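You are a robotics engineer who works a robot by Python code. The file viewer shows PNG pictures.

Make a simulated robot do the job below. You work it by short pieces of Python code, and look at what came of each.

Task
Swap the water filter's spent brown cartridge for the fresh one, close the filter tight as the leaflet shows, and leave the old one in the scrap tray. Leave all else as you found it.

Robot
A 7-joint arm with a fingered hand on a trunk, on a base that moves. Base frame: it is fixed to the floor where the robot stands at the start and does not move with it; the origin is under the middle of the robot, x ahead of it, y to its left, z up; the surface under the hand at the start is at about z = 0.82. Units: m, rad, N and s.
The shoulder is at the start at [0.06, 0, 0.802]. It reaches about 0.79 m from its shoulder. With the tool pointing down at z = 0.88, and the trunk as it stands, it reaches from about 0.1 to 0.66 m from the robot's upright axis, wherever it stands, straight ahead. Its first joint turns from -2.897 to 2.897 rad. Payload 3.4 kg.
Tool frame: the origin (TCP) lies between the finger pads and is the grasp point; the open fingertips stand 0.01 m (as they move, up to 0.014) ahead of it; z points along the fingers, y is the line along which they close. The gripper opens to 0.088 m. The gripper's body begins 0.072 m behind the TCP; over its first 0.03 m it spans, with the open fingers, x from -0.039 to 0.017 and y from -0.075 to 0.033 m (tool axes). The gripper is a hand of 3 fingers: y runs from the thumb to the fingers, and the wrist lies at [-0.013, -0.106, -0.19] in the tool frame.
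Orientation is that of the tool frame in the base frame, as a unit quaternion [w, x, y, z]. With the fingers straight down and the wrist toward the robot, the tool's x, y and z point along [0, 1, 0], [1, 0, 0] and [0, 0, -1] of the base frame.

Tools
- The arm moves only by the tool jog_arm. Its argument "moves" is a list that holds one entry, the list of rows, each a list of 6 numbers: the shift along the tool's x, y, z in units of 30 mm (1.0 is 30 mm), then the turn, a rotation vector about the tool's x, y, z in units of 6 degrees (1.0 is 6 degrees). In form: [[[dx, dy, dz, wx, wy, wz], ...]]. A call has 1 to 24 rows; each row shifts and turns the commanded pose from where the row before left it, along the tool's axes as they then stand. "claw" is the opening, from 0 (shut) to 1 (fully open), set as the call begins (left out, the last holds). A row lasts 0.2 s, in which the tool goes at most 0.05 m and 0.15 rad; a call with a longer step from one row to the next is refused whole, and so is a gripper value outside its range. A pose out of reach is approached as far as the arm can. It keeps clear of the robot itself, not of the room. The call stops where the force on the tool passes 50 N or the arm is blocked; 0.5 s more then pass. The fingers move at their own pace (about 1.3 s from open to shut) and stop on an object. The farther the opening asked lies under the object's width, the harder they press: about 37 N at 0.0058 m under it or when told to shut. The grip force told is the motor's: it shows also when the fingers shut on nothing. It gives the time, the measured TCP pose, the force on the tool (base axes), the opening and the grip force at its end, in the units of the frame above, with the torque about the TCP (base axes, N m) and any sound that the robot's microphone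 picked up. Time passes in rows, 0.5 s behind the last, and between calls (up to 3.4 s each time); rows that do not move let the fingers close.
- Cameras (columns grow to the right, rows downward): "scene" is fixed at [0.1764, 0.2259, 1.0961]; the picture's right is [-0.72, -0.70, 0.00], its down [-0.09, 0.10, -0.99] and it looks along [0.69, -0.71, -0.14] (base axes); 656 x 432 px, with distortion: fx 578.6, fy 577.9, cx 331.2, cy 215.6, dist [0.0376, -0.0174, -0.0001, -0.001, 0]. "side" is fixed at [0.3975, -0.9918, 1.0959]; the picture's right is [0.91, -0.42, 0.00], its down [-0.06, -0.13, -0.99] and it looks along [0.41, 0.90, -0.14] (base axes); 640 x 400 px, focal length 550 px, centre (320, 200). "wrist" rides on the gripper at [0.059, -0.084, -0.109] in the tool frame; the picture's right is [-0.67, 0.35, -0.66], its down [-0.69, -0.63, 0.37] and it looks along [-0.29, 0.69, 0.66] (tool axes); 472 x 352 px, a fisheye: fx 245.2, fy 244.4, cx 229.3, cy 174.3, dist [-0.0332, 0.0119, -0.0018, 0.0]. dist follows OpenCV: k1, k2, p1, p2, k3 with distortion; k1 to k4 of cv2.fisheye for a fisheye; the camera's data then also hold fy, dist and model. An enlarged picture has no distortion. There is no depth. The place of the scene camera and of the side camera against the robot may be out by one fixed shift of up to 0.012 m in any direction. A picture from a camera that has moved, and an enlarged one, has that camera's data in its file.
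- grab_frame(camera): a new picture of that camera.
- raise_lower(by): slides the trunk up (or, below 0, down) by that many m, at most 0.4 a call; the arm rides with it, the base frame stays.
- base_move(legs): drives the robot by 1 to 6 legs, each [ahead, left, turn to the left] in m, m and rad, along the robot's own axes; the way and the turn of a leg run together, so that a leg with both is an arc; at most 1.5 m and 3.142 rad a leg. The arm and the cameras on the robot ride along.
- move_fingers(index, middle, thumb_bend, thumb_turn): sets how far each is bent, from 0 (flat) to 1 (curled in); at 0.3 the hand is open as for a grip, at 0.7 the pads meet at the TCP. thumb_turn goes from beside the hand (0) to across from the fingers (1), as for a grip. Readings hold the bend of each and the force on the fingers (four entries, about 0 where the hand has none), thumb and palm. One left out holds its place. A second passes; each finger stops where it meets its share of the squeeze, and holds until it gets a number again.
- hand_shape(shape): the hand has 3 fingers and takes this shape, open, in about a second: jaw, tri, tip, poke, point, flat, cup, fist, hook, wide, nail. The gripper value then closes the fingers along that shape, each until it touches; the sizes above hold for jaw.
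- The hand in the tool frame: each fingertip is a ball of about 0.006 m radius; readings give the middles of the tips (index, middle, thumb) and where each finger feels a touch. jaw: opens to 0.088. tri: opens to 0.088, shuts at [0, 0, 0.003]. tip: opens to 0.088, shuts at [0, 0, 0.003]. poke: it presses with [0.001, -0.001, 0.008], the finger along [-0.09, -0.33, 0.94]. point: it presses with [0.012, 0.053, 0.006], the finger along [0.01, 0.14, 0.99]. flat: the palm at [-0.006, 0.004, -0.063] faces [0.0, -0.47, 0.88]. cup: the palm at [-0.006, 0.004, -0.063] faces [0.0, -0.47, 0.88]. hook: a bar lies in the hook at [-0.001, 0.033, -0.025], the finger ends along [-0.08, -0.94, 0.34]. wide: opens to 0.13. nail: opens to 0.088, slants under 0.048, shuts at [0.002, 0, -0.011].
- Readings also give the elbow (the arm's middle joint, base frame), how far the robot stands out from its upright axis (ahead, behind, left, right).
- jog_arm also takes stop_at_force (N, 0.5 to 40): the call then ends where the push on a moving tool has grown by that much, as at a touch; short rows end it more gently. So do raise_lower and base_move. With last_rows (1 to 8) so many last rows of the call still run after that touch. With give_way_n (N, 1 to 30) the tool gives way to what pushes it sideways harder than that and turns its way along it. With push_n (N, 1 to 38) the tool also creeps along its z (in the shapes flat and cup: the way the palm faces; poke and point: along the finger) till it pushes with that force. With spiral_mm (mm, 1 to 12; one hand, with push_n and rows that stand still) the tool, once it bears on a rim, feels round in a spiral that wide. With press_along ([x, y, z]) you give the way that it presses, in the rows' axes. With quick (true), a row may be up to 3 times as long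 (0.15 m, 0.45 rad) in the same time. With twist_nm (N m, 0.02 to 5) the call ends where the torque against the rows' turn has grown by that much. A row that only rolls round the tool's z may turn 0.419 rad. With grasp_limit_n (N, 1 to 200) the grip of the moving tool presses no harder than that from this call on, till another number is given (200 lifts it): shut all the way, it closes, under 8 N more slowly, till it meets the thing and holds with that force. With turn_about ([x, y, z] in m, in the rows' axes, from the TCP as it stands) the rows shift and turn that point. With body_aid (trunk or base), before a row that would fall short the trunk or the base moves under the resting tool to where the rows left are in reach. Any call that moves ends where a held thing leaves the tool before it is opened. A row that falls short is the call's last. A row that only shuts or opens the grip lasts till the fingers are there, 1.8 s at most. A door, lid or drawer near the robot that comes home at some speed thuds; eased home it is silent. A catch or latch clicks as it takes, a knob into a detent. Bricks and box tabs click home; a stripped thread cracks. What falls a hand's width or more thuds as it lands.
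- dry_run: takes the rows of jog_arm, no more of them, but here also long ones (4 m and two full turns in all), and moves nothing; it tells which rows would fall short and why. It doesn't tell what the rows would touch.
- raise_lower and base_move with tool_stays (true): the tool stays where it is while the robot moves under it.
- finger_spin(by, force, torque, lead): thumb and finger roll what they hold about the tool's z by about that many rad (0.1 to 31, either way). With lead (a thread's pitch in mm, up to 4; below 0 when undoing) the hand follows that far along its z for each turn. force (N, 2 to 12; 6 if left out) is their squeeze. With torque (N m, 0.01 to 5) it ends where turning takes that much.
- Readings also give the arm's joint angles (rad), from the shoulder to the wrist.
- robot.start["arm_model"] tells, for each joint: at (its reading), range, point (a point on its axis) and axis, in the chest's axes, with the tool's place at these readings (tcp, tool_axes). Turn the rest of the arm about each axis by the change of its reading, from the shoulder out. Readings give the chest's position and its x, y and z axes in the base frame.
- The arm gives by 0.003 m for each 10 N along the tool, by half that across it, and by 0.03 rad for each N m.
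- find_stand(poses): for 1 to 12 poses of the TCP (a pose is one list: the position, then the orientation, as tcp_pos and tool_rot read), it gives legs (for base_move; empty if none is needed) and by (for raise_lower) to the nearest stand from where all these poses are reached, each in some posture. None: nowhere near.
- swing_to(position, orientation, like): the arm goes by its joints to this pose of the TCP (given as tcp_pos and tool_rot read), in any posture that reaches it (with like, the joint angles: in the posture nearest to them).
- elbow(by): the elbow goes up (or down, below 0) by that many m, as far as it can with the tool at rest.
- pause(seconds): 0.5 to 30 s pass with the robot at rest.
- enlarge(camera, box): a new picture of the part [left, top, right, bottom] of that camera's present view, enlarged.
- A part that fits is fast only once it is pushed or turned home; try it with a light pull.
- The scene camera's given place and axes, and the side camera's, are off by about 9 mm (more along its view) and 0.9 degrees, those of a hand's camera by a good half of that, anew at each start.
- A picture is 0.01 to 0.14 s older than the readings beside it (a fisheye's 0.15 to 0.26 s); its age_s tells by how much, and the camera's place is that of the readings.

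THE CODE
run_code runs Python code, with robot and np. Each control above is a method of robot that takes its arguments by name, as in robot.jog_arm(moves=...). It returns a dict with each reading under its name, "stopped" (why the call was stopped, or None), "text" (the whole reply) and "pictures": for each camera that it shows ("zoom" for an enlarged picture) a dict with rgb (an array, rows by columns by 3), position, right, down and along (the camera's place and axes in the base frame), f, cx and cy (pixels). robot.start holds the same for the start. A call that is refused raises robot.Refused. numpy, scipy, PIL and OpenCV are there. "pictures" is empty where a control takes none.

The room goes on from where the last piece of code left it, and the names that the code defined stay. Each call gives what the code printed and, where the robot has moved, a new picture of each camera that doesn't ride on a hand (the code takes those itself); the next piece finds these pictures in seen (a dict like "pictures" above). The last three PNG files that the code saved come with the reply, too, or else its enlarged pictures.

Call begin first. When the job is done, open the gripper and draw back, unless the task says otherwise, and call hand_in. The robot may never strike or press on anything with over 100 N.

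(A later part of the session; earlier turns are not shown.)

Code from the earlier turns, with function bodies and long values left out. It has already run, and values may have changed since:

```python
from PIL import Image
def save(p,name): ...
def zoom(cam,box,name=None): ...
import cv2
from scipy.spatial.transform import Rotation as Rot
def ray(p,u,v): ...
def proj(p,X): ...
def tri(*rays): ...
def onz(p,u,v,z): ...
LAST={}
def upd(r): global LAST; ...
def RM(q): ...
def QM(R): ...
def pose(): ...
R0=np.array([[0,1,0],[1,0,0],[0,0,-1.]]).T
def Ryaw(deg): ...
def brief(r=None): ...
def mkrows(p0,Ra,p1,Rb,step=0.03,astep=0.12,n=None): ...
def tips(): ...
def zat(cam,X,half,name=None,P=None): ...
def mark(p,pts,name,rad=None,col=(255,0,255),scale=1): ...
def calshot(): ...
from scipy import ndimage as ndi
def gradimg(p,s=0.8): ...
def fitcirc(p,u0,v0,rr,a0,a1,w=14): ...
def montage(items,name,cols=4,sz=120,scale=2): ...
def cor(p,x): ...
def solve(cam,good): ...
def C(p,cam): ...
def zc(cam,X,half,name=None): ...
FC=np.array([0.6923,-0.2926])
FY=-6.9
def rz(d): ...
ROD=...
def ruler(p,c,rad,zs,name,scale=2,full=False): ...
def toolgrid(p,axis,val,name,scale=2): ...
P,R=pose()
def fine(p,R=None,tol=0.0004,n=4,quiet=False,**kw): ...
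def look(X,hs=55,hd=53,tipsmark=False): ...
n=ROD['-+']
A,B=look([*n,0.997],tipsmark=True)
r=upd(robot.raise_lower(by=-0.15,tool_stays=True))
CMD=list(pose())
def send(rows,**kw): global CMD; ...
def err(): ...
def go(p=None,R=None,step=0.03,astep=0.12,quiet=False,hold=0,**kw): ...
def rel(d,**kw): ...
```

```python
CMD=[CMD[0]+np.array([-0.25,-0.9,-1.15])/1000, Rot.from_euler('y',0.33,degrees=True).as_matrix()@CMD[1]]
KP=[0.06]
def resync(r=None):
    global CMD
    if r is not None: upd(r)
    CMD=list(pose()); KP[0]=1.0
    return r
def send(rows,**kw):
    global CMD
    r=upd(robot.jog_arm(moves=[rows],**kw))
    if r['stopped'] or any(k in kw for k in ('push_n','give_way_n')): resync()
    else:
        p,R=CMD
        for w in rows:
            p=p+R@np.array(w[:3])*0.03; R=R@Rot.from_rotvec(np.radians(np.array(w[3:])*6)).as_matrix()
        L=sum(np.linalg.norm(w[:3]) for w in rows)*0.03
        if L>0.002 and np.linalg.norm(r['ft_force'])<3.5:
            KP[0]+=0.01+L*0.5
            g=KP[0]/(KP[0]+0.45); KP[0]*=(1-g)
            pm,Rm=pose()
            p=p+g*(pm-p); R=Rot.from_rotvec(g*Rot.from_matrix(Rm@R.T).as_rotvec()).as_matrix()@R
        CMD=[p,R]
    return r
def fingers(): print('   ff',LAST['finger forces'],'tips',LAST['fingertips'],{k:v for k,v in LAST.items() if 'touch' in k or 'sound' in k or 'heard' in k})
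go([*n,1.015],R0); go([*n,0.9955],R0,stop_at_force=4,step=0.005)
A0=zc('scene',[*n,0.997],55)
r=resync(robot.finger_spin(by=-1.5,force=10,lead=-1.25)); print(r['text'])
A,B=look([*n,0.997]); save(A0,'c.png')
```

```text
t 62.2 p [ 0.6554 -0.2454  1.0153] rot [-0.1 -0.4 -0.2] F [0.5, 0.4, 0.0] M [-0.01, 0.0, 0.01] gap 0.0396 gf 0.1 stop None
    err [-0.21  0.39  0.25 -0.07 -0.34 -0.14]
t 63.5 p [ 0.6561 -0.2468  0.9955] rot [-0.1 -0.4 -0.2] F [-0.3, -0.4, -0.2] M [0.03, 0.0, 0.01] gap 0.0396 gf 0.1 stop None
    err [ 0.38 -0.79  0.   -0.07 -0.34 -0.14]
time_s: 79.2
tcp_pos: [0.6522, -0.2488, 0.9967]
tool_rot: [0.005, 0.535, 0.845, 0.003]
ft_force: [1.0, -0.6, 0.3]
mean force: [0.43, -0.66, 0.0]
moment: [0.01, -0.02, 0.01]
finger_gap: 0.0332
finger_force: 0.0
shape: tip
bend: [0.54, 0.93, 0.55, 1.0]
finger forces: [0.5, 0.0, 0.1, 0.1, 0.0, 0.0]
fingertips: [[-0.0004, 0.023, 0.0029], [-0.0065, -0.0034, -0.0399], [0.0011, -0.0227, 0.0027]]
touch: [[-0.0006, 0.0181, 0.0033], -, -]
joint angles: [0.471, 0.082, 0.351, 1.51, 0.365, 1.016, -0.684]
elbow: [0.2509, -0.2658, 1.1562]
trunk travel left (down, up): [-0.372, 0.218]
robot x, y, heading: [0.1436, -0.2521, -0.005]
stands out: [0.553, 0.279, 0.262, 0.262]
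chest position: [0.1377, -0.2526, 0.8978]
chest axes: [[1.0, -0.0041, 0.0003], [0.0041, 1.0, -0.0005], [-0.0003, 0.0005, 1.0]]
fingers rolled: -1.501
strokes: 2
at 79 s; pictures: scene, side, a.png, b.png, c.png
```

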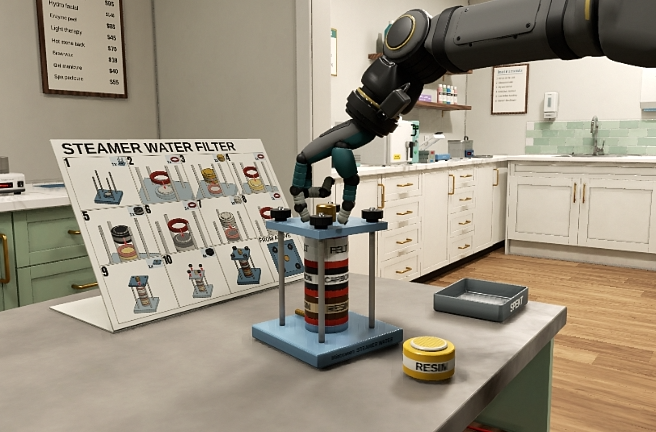

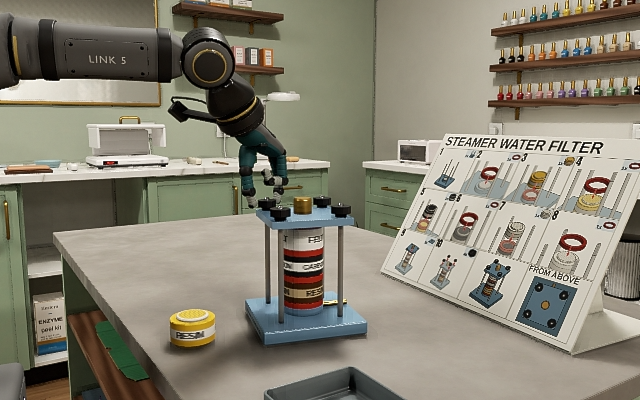

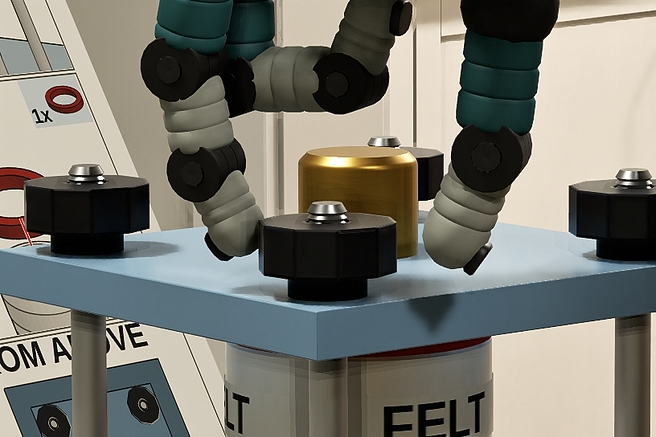

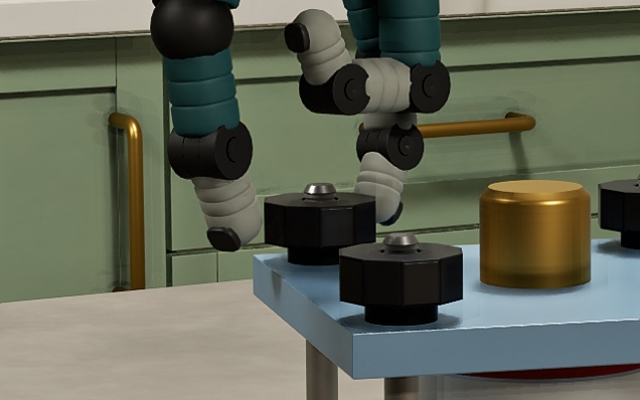

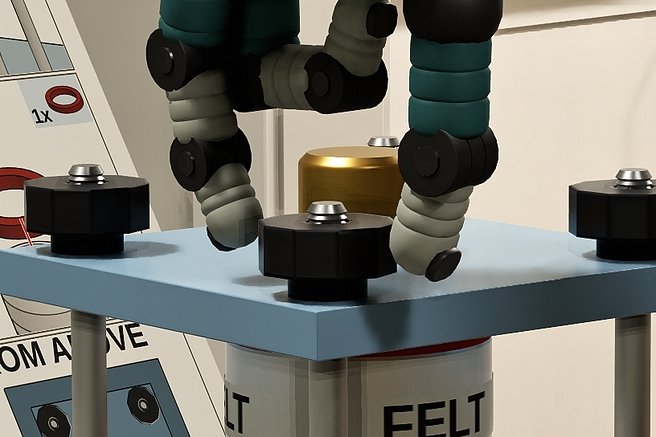

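```python
def crop(p,X,w,h,scale=4,gamma=0.45):
    u,v=proj(p,X); a=np.asarray(p['rgb']).astype(float)/255
    im=Image.fromarray((255*a**gamma).astype(np.uint8)).crop((int(u-w/2),int(v-h/2),int(u-w/2)+w,int(v-h/2)+h))
    return im.resize((w*scale,h*scale),Image.LANCZOS)
def stack(ims,name,cols=1):
    w=max(i.width for i in ims); h=max(i.height for i in ims); rows=(len(ims)+cols-1)//cols
    M=Image.new('RGB',(w*cols,h*rows))
    for k,i in enumerate(ims): M.paste(i,((k%cols)*w,(k//cols)*h))
    M.save(name)
stack([crop(A0,[*n,0.991],200,120),crop(A,[*n,0.991],200,120)],'a.png')
```

```text
at 79 s; pictures: a.png
```

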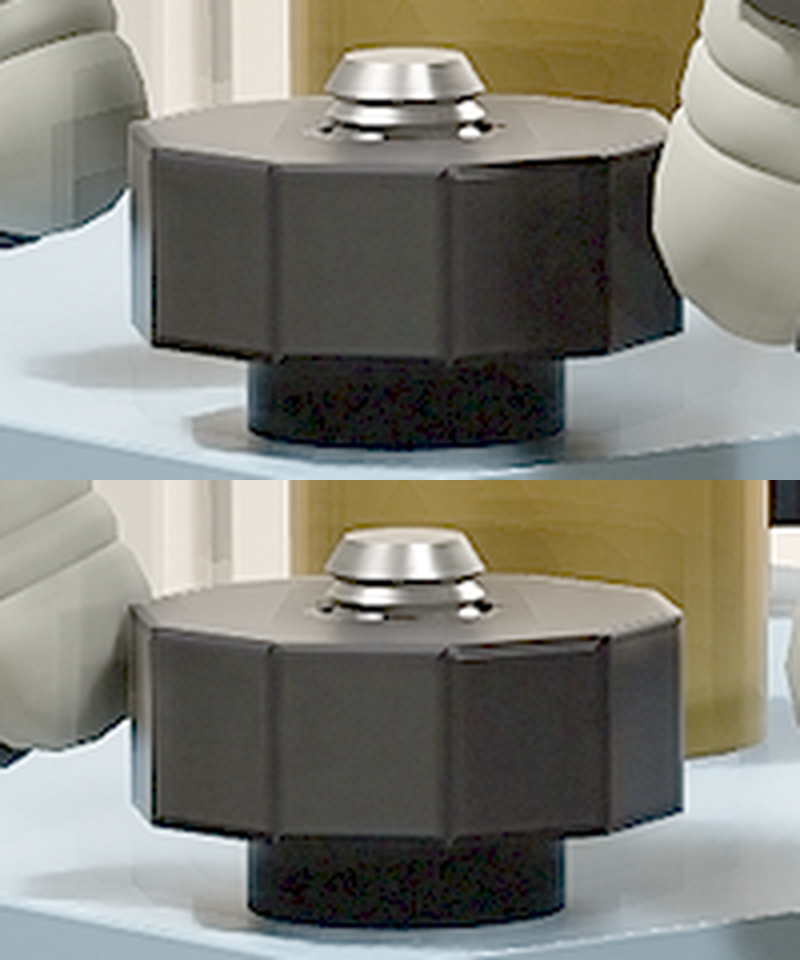

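```python
go(claw=0.45,hold=2); go([*n,1.035],CMD[1],step=0.01); go([*n,1.035],Ryaw(-20))
r=upd(robot.hand_shape(shape='tri')); go(claw=0.45,hold=5); fingers()
go([*n,1.015],Ryaw(-20)); go([*n,0.9955],Ryaw(-20),stop_at_force=4,step=0.005)
r=go(claw=0.0,hold=4); print(r['text'])
A,B=look([*n,0.997])
```

```text
t 80.2 p [ 0.652  -0.2488  0.9967] rot [-0.2 -0.7 25.4] F [0.1, 0.1, 0.0] M [-0.01, -0.02, -0.02] gap 0.0385 gf 0.1 stop None
    err [-0.2  0.   0.  -0.  -0.   0.1]
t 81.6 p [ 0.655  -0.2466  1.0331] rot [-0.2 -0.7 25.4] F [0.0, 0.6, 0.5] M [0.04, -0.04, -0.03] gap 0.0387 gf 0.1 stop None
    err [-0.2  -0.23 -0.58 -0.   -0.    0.03]
t 83.6 p [ 0.6571 -0.2445  1.0358] rot [  0.3   0.2 -19.7] F [1.1, -0.7, 0.9] M [0.0, 0.02, 0.0] gap 0.0387 gf 0.0 stop None
    err [1.45 1.36 0.8  0.35 0.1  0.3 ]
t 86.7 p [ 0.6574 -0.2444  1.0359] rot [  0.3   0.2 -19.7] F [-0.2, 0.0, -0.5] M [0.01, 0.03, -0.01] gap 0.0403 gf 0.0 stop None
    err [1.75 1.46 0.9  0.35 0.1  0.3 ]
   ff [0.0, 0.1, 0.0, 0.1, 0.0, 0.0] tips [[0.0081, 0.0252, 0.0031], [-0.0076, 0.0257, 0.0029], [0.0009, -0.0265, 0.0022]] {}
t 87.5 p [ 0.6561 -0.245   1.0166] rot [  0.3   0.2 -19.7] F [0.1, 0.1, 0.2] M [0.04, 0.04, 0.02] gap 0.0403 gf 0.0 stop None
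    err [0.26 0.49 0.92 0.2  0.06 0.17]
t 88.9 p [ 0.656  -0.2452  0.9965] rot [  0.3   0.2 -19.7] F [0.0, 0.1, -0.9] M [-0.01, 0.01, -0.03] gap 0.0403 gf 0.0 stop None
    err [0.24 0.45 0.68 0.24 0.07 0.21]
t 91.4 p [ 0.6564 -0.2453  0.996 ] rot [  0.1   0.1 -19.8] F [0.8, 2.8, -0.5] M [-0.03, -0.04, 0.08] gap 0.0167 gf 37.1 stop None
    err [ 0.64  0.35  0.18 -0.02  0.03  0.11]
time_s: 91.4
tcp_pos: [0.6564, -0.2453, 0.996]
tool_rot: [-0.001, 0.818, 0.575, 0.0]
ft_force: [0.8, 2.8, -0.5]
mean force: [0.06, 0.57, 0.05]
moment: [-0.03, -0.04, 0.08]
finger_gap: 0.0167
finger_force: 37.1
shape: tri
bend: [0.63, 0.61, 0.6, 1.0]
finger forces: [21.2, 19.8, 0.0, 0.0, 33.7, 0.0]
fingertips: [[0.0066, 0.0143, 0.0032], [-0.006, 0.0163, 0.0028], [0.0, -0.0173, 0.0021]]
touch: [[0.0053, 0.0123, 0.0034], [-0.0062, 0.0136, 0.0039], [0.0002, -0.0132, 0.0017]]
joint angles: [0.26, 0.042, 0.361, 1.552, -0.328, 0.977, 0.545]
elbow: [0.2431, -0.2527, 1.1559]
joints allow a turn about the tool's z of: [1.396, -1.92]
trunk travel left (down, up): [-0.372, 0.218]
robot x, y, heading: [0.1436, -0.2521, -0.005]
stands out: [0.563, 0.279, 0.262, 0.262]
chest position: [0.1377, -0.2524, 0.8978]
chest axes: [[1.0, -0.0042, 0.0003], [0.0042, 1.0, -0.0007], [-0.0003, 0.0007, 1.0]]
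at 91 s; pictures: scene, side, a.png, b.png
```

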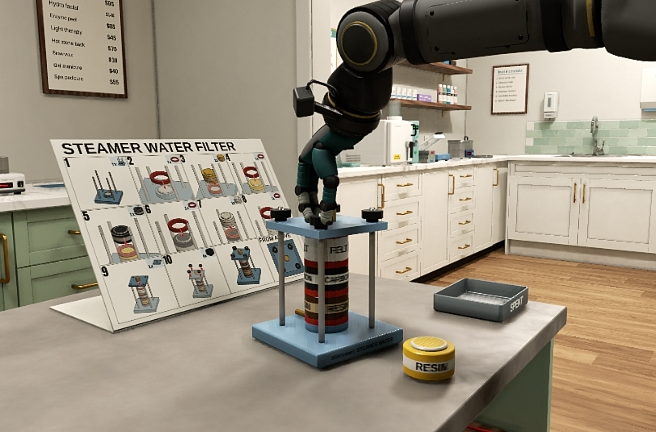

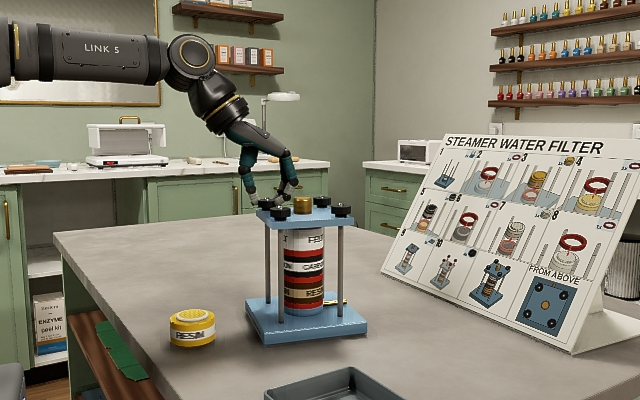

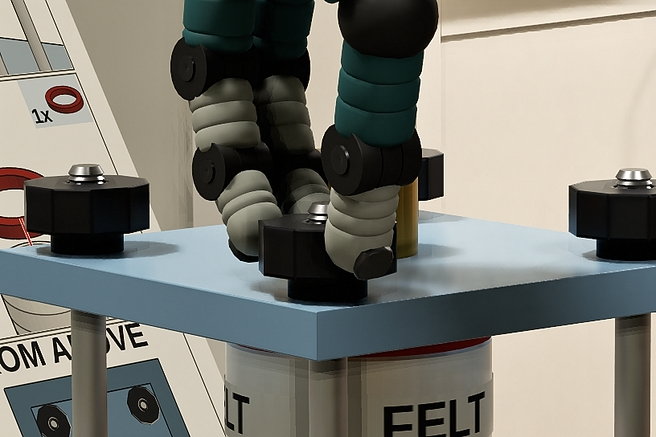

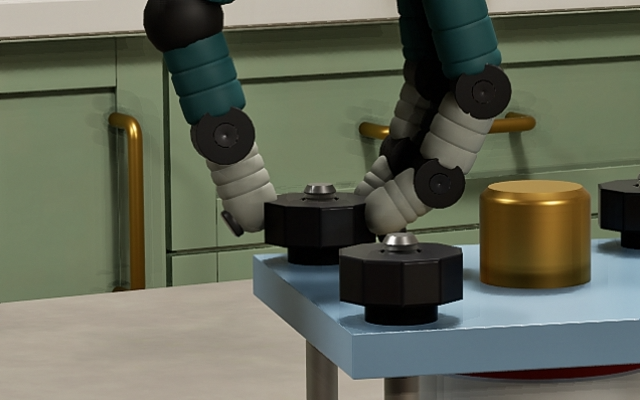

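```python
def yaw_of(R): return np.degrees(np.arctan2(R[1,1],R[0,1]))
def turn(deg,rate=3,**kw):
    # deg>0: counter-clockwise seen from above
    k=max(1,int(np.ceil(abs(deg)/rate)))
    rows=[[0,0,0,0,0,-deg/k/6]]*k
    for i in range(0,k,24):
        r=send(rows[i:i+24],**kw)
        if r['stopped']: break
    return r
BASE0=zc('side',[*FC,0.845],90)
def basecheck():
    b=zc('side',[*FC,0.845],90); out=[]
    g0=cv2.cvtColor(np.asarray(BASE0['rgb']).astype(np.uint8),cv2.COLOR_RGB2GRAY); g1=cv2.cvtColor(np.asarray(b['rgb']).astype(np.uint8),cv2.COLOR_RGB2GRAY)
    for s in ((-1,-1),(1,-1),(-1,1)):
        X=[*(FC+rz(FY)@np.array(s)*0.071),0.835]; u,v=proj(BASE0,X).astype(int)
        T=g0[v-25:v+25,u-25:u+25]; W=g1[v-45:v+45,u-45:u+45]
        m=cv2.matchTemplate(W,T,cv2.TM_CCOEFF_NORMED); _,mx,_,loc=cv2.minMaxLoc(m); out.append((loc[0]-20,loc[1]-20,round(mx,2)))
    return out
for i in range(6):
    r=turn(4,rate=2,twist_nm=0.7); print(round(yaw_of(pose()[1]),1),r['ft_force'],r['moment'],r['stopped'],r['finger forces'],basecheck())
    if r['stopped'] or abs(r['moment'][2])>0.7: break
fingers()
A,B=look([*n,0.997])
```

```text
-16.3 [0.1, 1.6, 1.6] [-0.08, -0.09, 0.0] None [10.0, 22.0, 0.1, 0.0, 30.7, 0.0] [(0, 0, 1.0), (0, 0, 1.0), (0, 0, 1.0)]
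-11.8 [0.7, 11.8, 0.0] [0.01, -0.05, 0.17] None [27.0, 20.5, 0.0, 0.1, 34.9, 0.0] [(0, 0, 1.0), (0, 0, 1.0), (0, 0, 1.0)]
-7.7 [0.7, 10.1, -0.8] [-0.01, -0.06, 0.1] None [25.8, 19.6, 0.0, 0.0, 33.6, 0.0] [(0, 0, 1.0), (0, 0, 1.0), (0, 0, 1.0)]
-3.6 [1.4, 10.0, 0.8] [0.03, -0.03, 0.06] None [25.0, 19.9, 0.0, 0.0, 32.7, 0.0] [(0, 0, 1.0), (0, 0, 1.0), (0, 0, 1.0)]
0.2 [-2.5, 6.5, 0.1] [-0.03, -0.01, -0.04] None [11.1, 19.1, 0.0, 0.0, 33.2, 0.0] [(0, 0, 1.0), (0, 0, 1.0), (0, 0, 1.0)]
4.0 [-1.2, 5.0, 0.3] [0.02, -0.07, -0.16] None [11.4, 21.5, 0.0, 0.1, 33.8, 0.1] [(0, 0, 0.99), (0, 0, 1.0), (0, 0, 1.0)]
   ff [11.4, 21.5, 0.0, 0.1, 33.8, 0.1] tips [[0.0086, 0.0111, 0.0018], [-0.0092, 0.0146, 0.0023], [0.0034, -0.015, 0.0015]] {'touch': [[0.007, 0.0086, 0.002], [-0.0071, 0.0128, 0.0038], [0.0018, -0.0117, 0.0025]]}
at 97 s; pictures: scene, side, a.png, b.png
```

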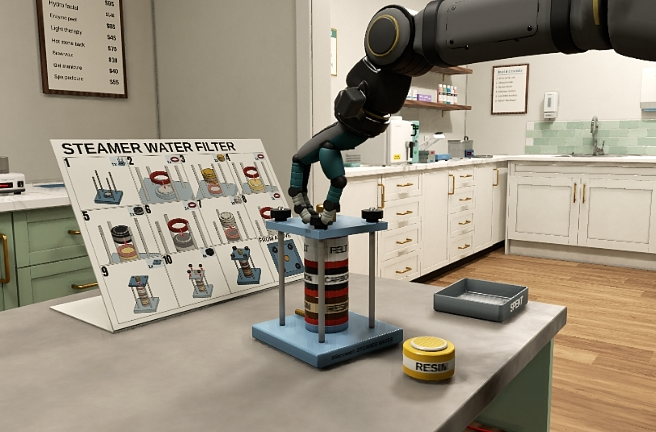

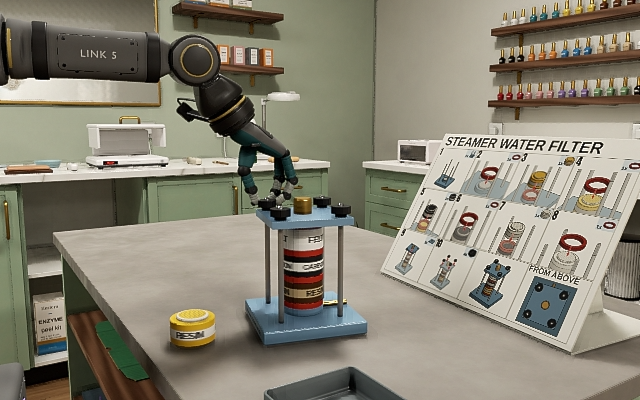

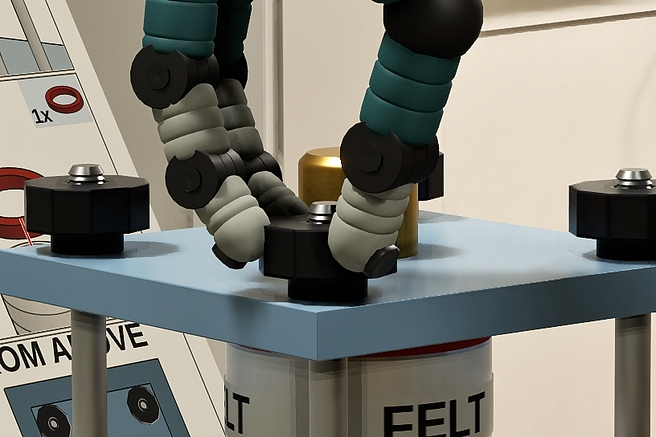

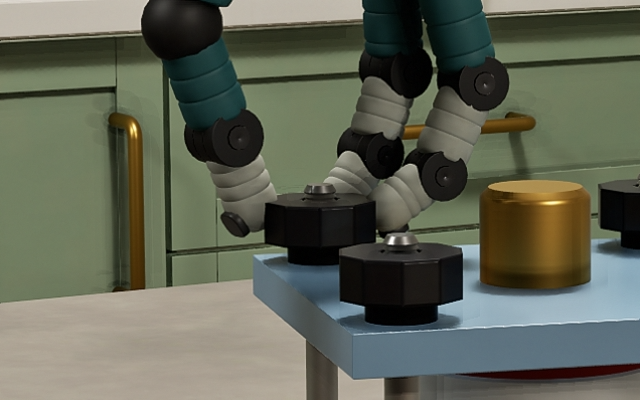

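```python
ims=[crop(A0,[*n,0.991],200,120,3),crop(A,[*n,0.991],200,120,3)]
for i in range(8):
    r=turn(5,rate=2.5,twist_nm=0.7); print(round(yaw_of(pose()[1]),1),r['ft_force'],r['moment'],r['stopped'],r['finger forces'],r['fingertips'])
    if i%2: ims.append(crop(zc('scene',[*n,0.997],55),[*n,0.991],200,120,3))
    if r['stopped'] or abs(r['moment'][2])>0.7 or np.linalg.norm(r['ft_force'])>20: break
print(basecheck())
A,B=look([*n,0.997]); stack(ims,'c.png',2)
```

```text
8.7 [-2.2, 3.8, -0.1] [-0.02, -0.07, -0.27] None [12.3, 23.7, 0.0, 0.0, 35.1, 0.0] [[0.0083, 0.0113, 0.0031], [-0.0092, 0.0146, 0.0023], [0.0042, -0.0143, 0.0018]]
13.6 [-4.1, 6.6, -0.5] [-0.01, -0.01, -0.24] None [13.4, 30.1, 0.1, 0.0, 36.6, 0.0] [[0.0081, 0.0097, 0.0021], [-0.0107, 0.017, 0.0029], [0.0046, -0.0137, 0.0008]]
19.0 [-7.6, 11.8, 0.0] [0.04, 0.01, -0.16] None [6.5, 21.7, 0.1, 0.0, 36.2, 0.0] [[0.0066, 0.0078, 0.0015], [-0.0078, 0.0164, 0.0031], [0.0038, -0.0134, 0.0007]]
23.8 [-9.1, 9.5, 0.1] [0.01, -0.02, -0.22] None [5.2, 22.0, 0.0, 0.1, 37.9, 0.0] [[0.0071, 0.0072, 0.0009], [-0.0073, 0.0156, 0.0027], [0.0038, -0.0134, 0.0007]]
28.6 [-9.0, 9.6, -0.3] [0.02, 0.01, -0.2] None [5.3, 20.6, 0.0, 0.0, 38.8, 0.0] [[0.0069, 0.0081, 0.0009], [-0.0073, 0.0156, 0.0027], [0.0049, -0.0121, 0.0015]]
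35.0 [1.3, 10.5, -3.5] [0.08, 0.01, 0.06] stopped in row 2: the held thing left the tool; the commanded pose is now the measured one [0.0, 25.0, 0.0, 0.1, 0.0, 0.0] [[0.0054, 0.0016, -0.0008], [-0.0088, 0.0049, 0.0006], [0.0014, 0.0121, -0.0087]]
[(3, 1, 0.97), (0, 0, 0.98), (-2, 1, 0.99)]
at 104 s; pictures: scene, side, a.png, b.png, c.png
```

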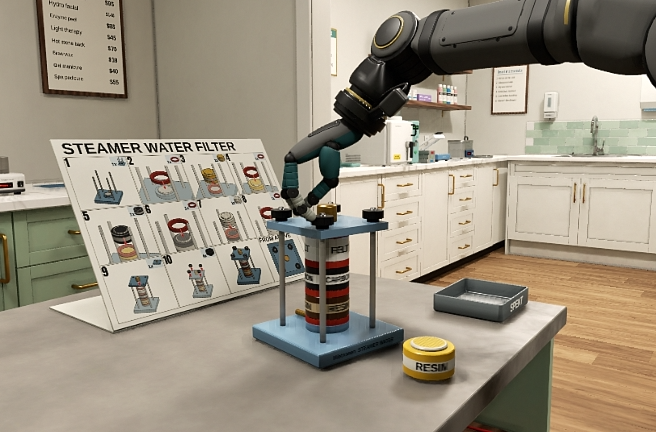

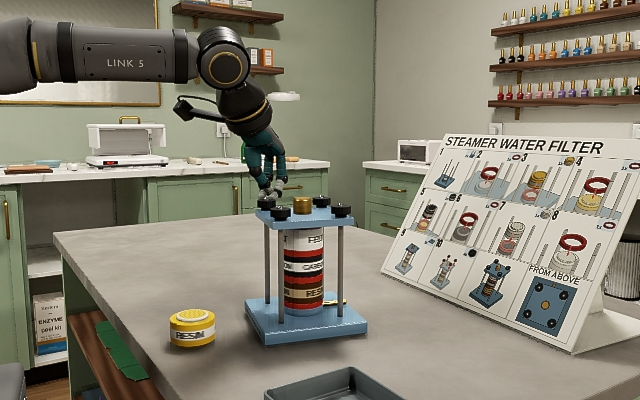

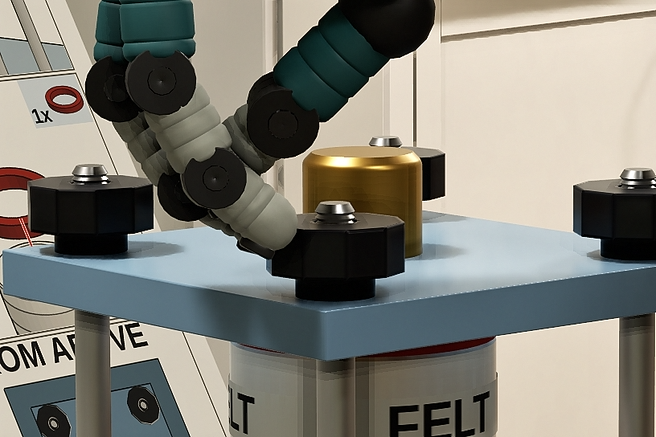

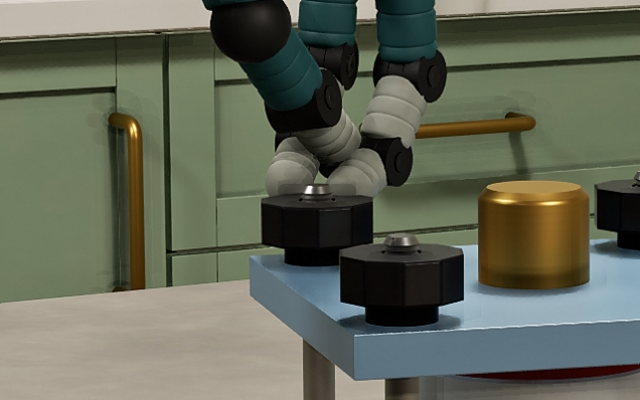

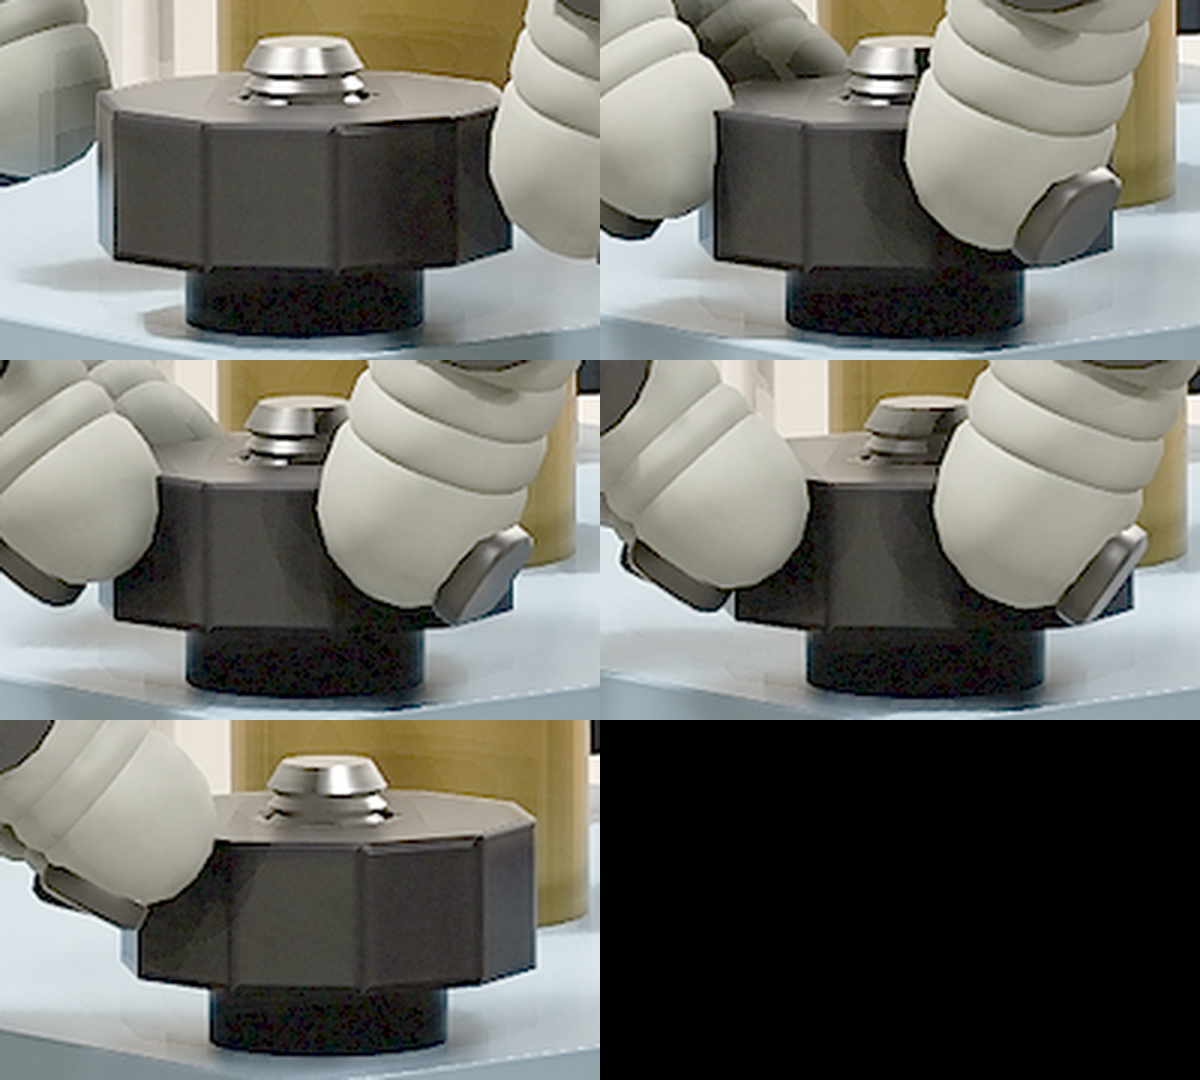

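```python
print(LAST['text'])
print(tips())
A,B=look([*n,0.997],tipsmark=True)
```

```text
time_s: 103.4
tcp_pos: [0.656, -0.2348, 0.9966]
tool_rot: [-0.003, 0.462, 0.887, 0.004]
ft_force: [1.3, 10.5, -3.5]
moment: [0.08, 0.01, 0.06]
finger_gap: 0.0062
finger_force: 36.8
shape: tri
bend: [0.73, 0.71, 0.75, 1.0]
finger forces: [0.0, 25.0, 0.0, 0.1, 0.0, 0.0]
fingertips: [[0.0054, 0.0016, -0.0008], [-0.0088, 0.0049, 0.0006], [0.0014, 0.0121, -0.0087]]
touch: [-, [-0.0092, 0.0059, 0.0031], -]
joint angles: [0.419, 0.157, 0.314, 1.417, 0.422, 1.11, -0.831]
elbow: [0.2667, -0.2704, 1.1498]
joints allow a turn about the tool's z of: [2.269, -1.047]
trunk travel left (down, up): [-0.372, 0.218]
robot x, y, heading: [0.1436, -0.2521, -0.005]
stands out: [0.561, 0.279, 0.262, 0.262]
chest position: [0.1394, -0.251, 0.8997]
chest axes: [[1.0, -0.0042, -0.0001], [0.0042, 1.0, -0.002], [0.0001, 0.002, 1.0]]
stopped in row 2: the held thing left the tool; the commanded pose is now the measured one
[[ 0.6542 -0.2295  0.9975]
 [ 0.6651 -0.2392  0.9959]
 [ 0.6651 -0.2268  1.0054]]
at 106 s; pictures: a.png, b.png
```

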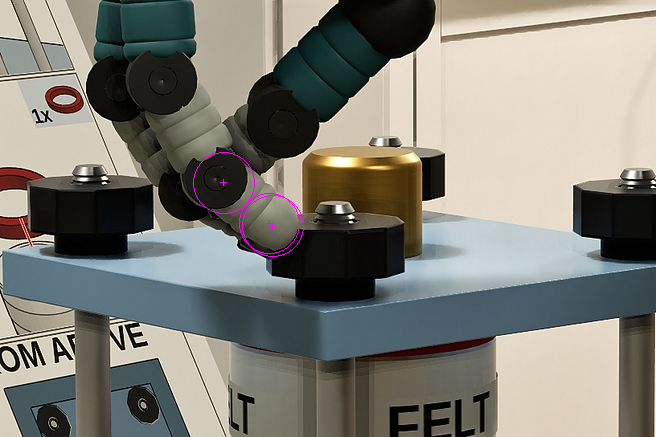

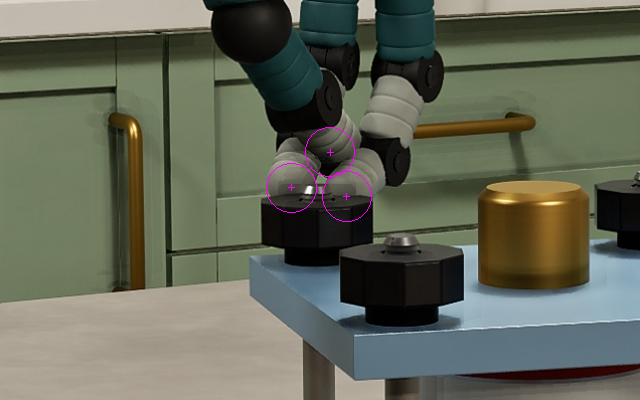

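```python
rel([0.002,0.012,0.006],step=0.005); rel([0,0,0.04],step=0.015)
go([*n,1.05],R0,claw=0.5,hold=3); fingers()
def findtips(guess,show=True):
    # rod tips by template match against the start zooms
    out={}
    for k in guess:
        X=np.array([*guess[k],0.9997]); rs=[]
        for cam in ('scene','side'):
            p=zc(cam,X,55 if cam=='scene' else 53); g=cv2.cvtColor(np.asarray(p['rgb']).astype(np.uint8),cv2.COLOR_RGB2GRAY)
            T,off=TPL[(k,cam)]; u,v=proj(p,X); u=int(u); v=int(v)
            W=g[v-50:v+50,u-60:u+60]; m=cv2.matchTemplate(W,T,cv2.TM_CCOEFF_NORMED); _,mx,_,loc=cv2.minMaxLoc(m)
            rs.append(ray(p,u-60+loc[0]+off[0],v-50+loc[1]+off[1]))
        out[k]=tri(*rs)
    return out
A=zc('scene',[*FC,0.99],62); B=zc('side',[*FC,0.99],55)
mark(A,[[*v,0.9997] for v in ROD.values()],'a.png',scale=2); mark(B,[[*v,0.9997] for v in ROD.values()],'b.png',scale=2)
```

```text
t 109.1 p [ 0.6584 -0.2283  1.0041] rot [ 0.2  0.1 34.5] F [-0.8, -0.4, 0.1] M [0.01, -0.03, -0.02] gap 0.0018 gf 0.1 stop None
    err [ 0.12 -1.69  0.46 -0.11  0.02 -0.16]
t 110.3 p [ 0.658  -0.227   1.0438] rot [ 0.2  0.1 34.5] F [-0.3, -1.0, -0.4] M [0.0, 0.0, 0.01] gap 0.0 gf 36.8 stop None
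    err [-0.16 -0.22  0.09 -0.06  0.01 -0.09]
t 112.1 p [ 0.6552 -0.2461  1.0507] rot [-0.1 -0.2 -0.2] F [0.3, -0.1, 0.0] M [0.03, 0.02, 0.0] gap 0.0438 gf 0.1 stop None
    err [-0.3  -0.16  0.47 -0.05 -0.16 -0.11]
   ff [0.0, 0.0, 0.0, 0.0, 0.0, 0.0] tips [[0.0066, 0.028, 0.0042], [-0.0066, 0.0278, 0.0029], [0.0003, -0.028, 0.002]] {}
at 112 s; pictures: scene, side, a.png, b.png
```

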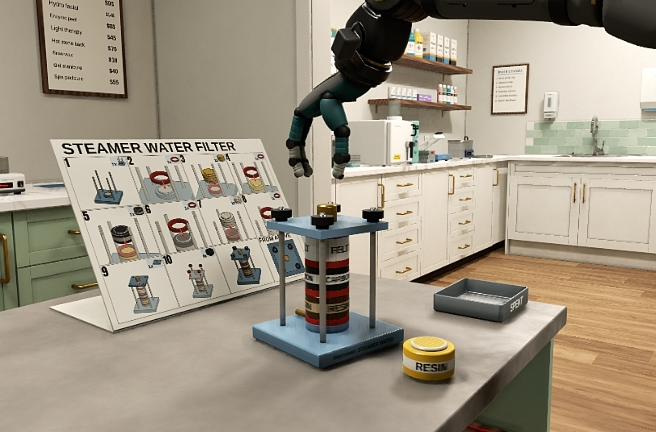

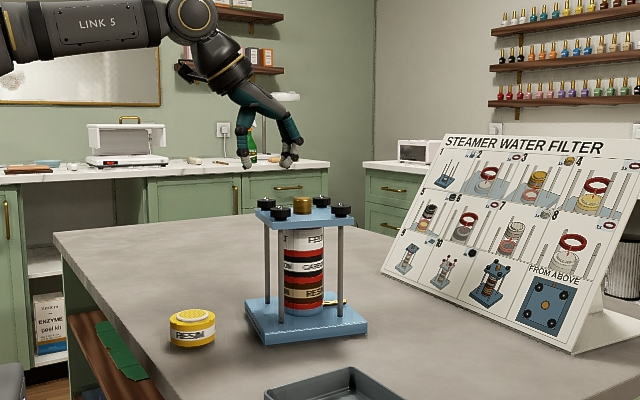

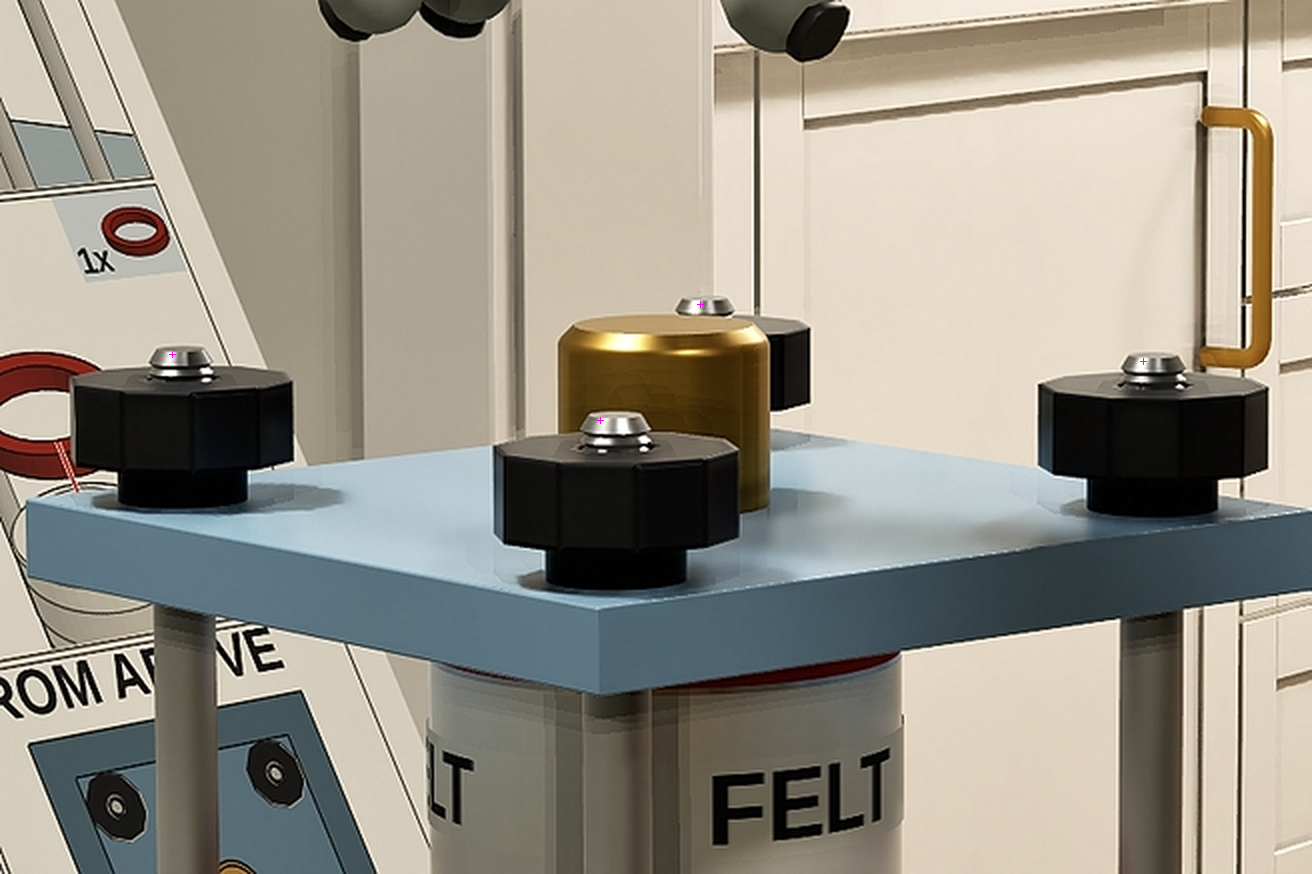

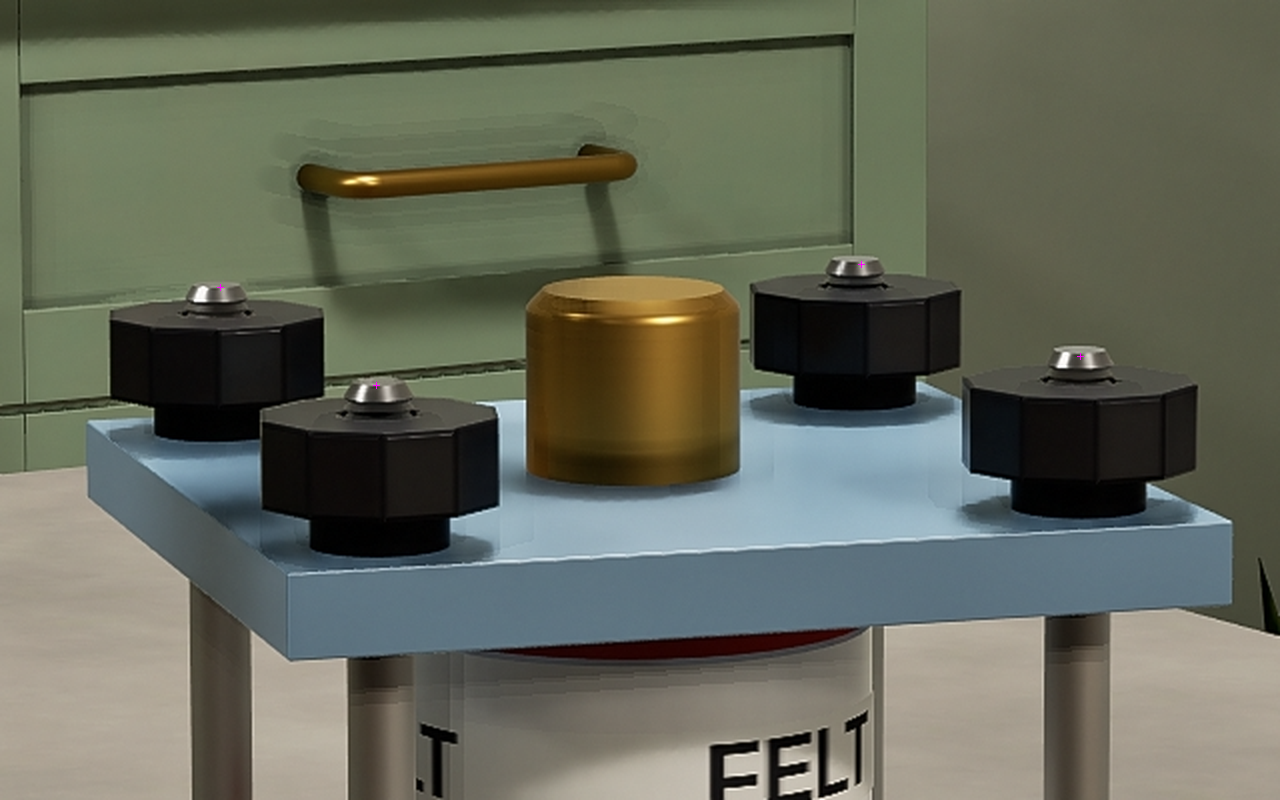

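```python
def rods_of(c,y): return {k:np.array(c)+rz(y)@np.array([0.042*(1 if k[0]=='+' else -1),0.042*(1 if k[1]=='+' else -1)]) for k in ('--','-+','+-','++')}
def projN(p,X):
    d=np.asarray(X)-p['position']; z=d@p['along']
    return p['cx']+p['f']*(d@p['right'])/z, p['cy']+p['f']*(d@p['down'])/z
def filterpose(update=True,w=0.004,show=None):
    global FC,FY,ROD
    ps=[zc('scene',[*FC,0.915],85),zc('side',[*FC,0.915],80)]
    G=[]
    for p in ps:
        gx,gy=gradimg(p,1.0); G.append(np.sqrt(np.sqrt((gx**2).sum(-1))))
    zs=np.linspace(0.87,0.965,40)
    def sc(x,y,a,rr=0.0038):
        s=0
        for p,g,ks in zip(ps,G,(('++','-+','--'),('-+','--','+-'))):
            R_=rods_of([x,y],a)
            for k in ks:
                v=R_[k]-p['position'][:2]; v/=np.linalg.norm(v); t=np.array([-v[1],v[0]])
                for sg in (-1,1):
                    X=np.column_stack([np.tile(R_[k]+sg*rr*t,(len(zs),1)),zs]); u,w_=projN(p,X)
                    s+=ndi.map_coordinates(g,[w_,u],order=1).mean()
        return s
    best=max((sc(FC[0]+i,FC[1]+j,FY+a),FC[0]+i,FC[1]+j,FY+a) for i in np.arange(-w,w+1e-6,0.0005) for j in np.arange(-w,w+1e-6,0.0005) for a in np.arange(-2,2.1,0.5))
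    from scipy.optimize import minimize
    x0=np.array([best[1]*1000,best[2]*1000,best[3],3.8])
    o=minimize(lambda x:-sc(x[0]/1000,x[1]/1000,x[2],x[3]/1000),x0,method='Nelder-Mead',options=dict(initial_simplex=np.vstack([x0,x0+np.eye(4)*0.3])))
    c=o.x[:2]/1000; print('filter',c,round(o.x[2],2),'r',round(o.x[3],2),'score',round(-o.fun,2),'shift mm',((c-FC)*1000).round(2))
    if update: FC=c; FY=o.x[2]; ROD=rods_of(FC,FY)
    return ps
ps=filterpose(); print(ROD)
n=ROD['-+']
upd(robot.hand_shape(shape='tip')); go([*n,1.03],Ryaw(-15),claw=0.42,hold=5)
go([*n,1.012],Ryaw(-15),step=0.01); go([*n,0.9955],Ryaw(-15),stop_at_force=4,step=0.005)
A0=zc('scene',[*n,0.997],55)
r=resync(robot.finger_spin(by=-1.0,force=12,torque=0.8,lead=-1.25)); print(r['text'])
A,B=look([*n,0.997]); stack([crop(A0,[*n,0.991],200,120),crop(A,[*n,0.991],200,120)],'c.png')
```

```text
filter [ 0.6918 -0.2935] -6.34 r 3.85 score 84.73 shift mm [-0.5  -0.94]
{'--': array([ 0.6454, -0.3306]), '-+': array([ 0.6547, -0.2472]), '+-': array([ 0.7289, -0.3399]), '++': array([ 0.7382, -0.2564])}
t 114.8 p [ 0.6549 -0.247   1.0304] rot [  0.   -0.2 -15.2] F [0.2, 0.0, 0.5] M [-0.01, 0.01, 0.04] gap 0.0372 gf 0.1 stop None
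    err [ 0.14  0.11  0.29 -0.02 -0.12 -0.15]
t 115.8 p [ 0.6544 -0.2475  1.0115] rot [  0.   -0.2 -15.2] F [0.1, 0.0, -1.7] M [-0.01, -0.01, 0.0] gap 0.0373 gf 0.0 stop None
    err [-0.23 -0.26 -0.38 -0.02 -0.12 -0.16]
t 117.1 p [ 0.6556 -0.246   0.9965] rot [  0.   -0.2 -15.2] F [-0.3, 0.6, 0.4] M [-0.02, 0.0, 0.01] gap 0.0373 gf 0.1 stop None
    err [ 0.7   0.9   0.78 -0.02 -0.13 -0.16]
time_s: 125.0
tcp_pos: [0.6536, -0.2432, 0.9954]
tool_rot: [0.0, 0.406, 0.914, -0.001]
ft_force: [0.7, -0.7, -0.7]
mean force: [-1.9, 2.17, -0.06]
moment: [-0.05, 0.03, 0.0]
finger_gap: 0.0337
finger_force: 0.0
shape: tip
bend: [0.55, 0.93, 0.54, 1.0]
finger forces: [0.1, 0.0, 0.0, 0.1, 0.0, 0.0]
fingertips: [[0.0005, 0.0219, 0.0028], [-0.0075, -0.0032, -0.0407], [0.0, -0.0225, 0.0017]]
joint angles: [0.38, 0.188, 0.236, 1.377, 0.482, 1.19, -0.988]
elbow: [0.2773, -0.2765, 1.1475]
trunk travel left (down, up): [-0.372, 0.218]
robot x, y, heading: [0.1436, -0.2521, -0.005]
stands out: [0.553, 0.279, 0.262, 0.262]
chest position: [0.1381, -0.251, 0.8987]
chest axes: [[1.0, -0.0041, 0.0003], [0.0041, 1.0, -0.0004], [-0.0003, 0.0004, 1.0]]
fingers rolled: -0.995
strokes: 1
at 125 s; pictures: scene, side, a.png, b.png, c.png
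```

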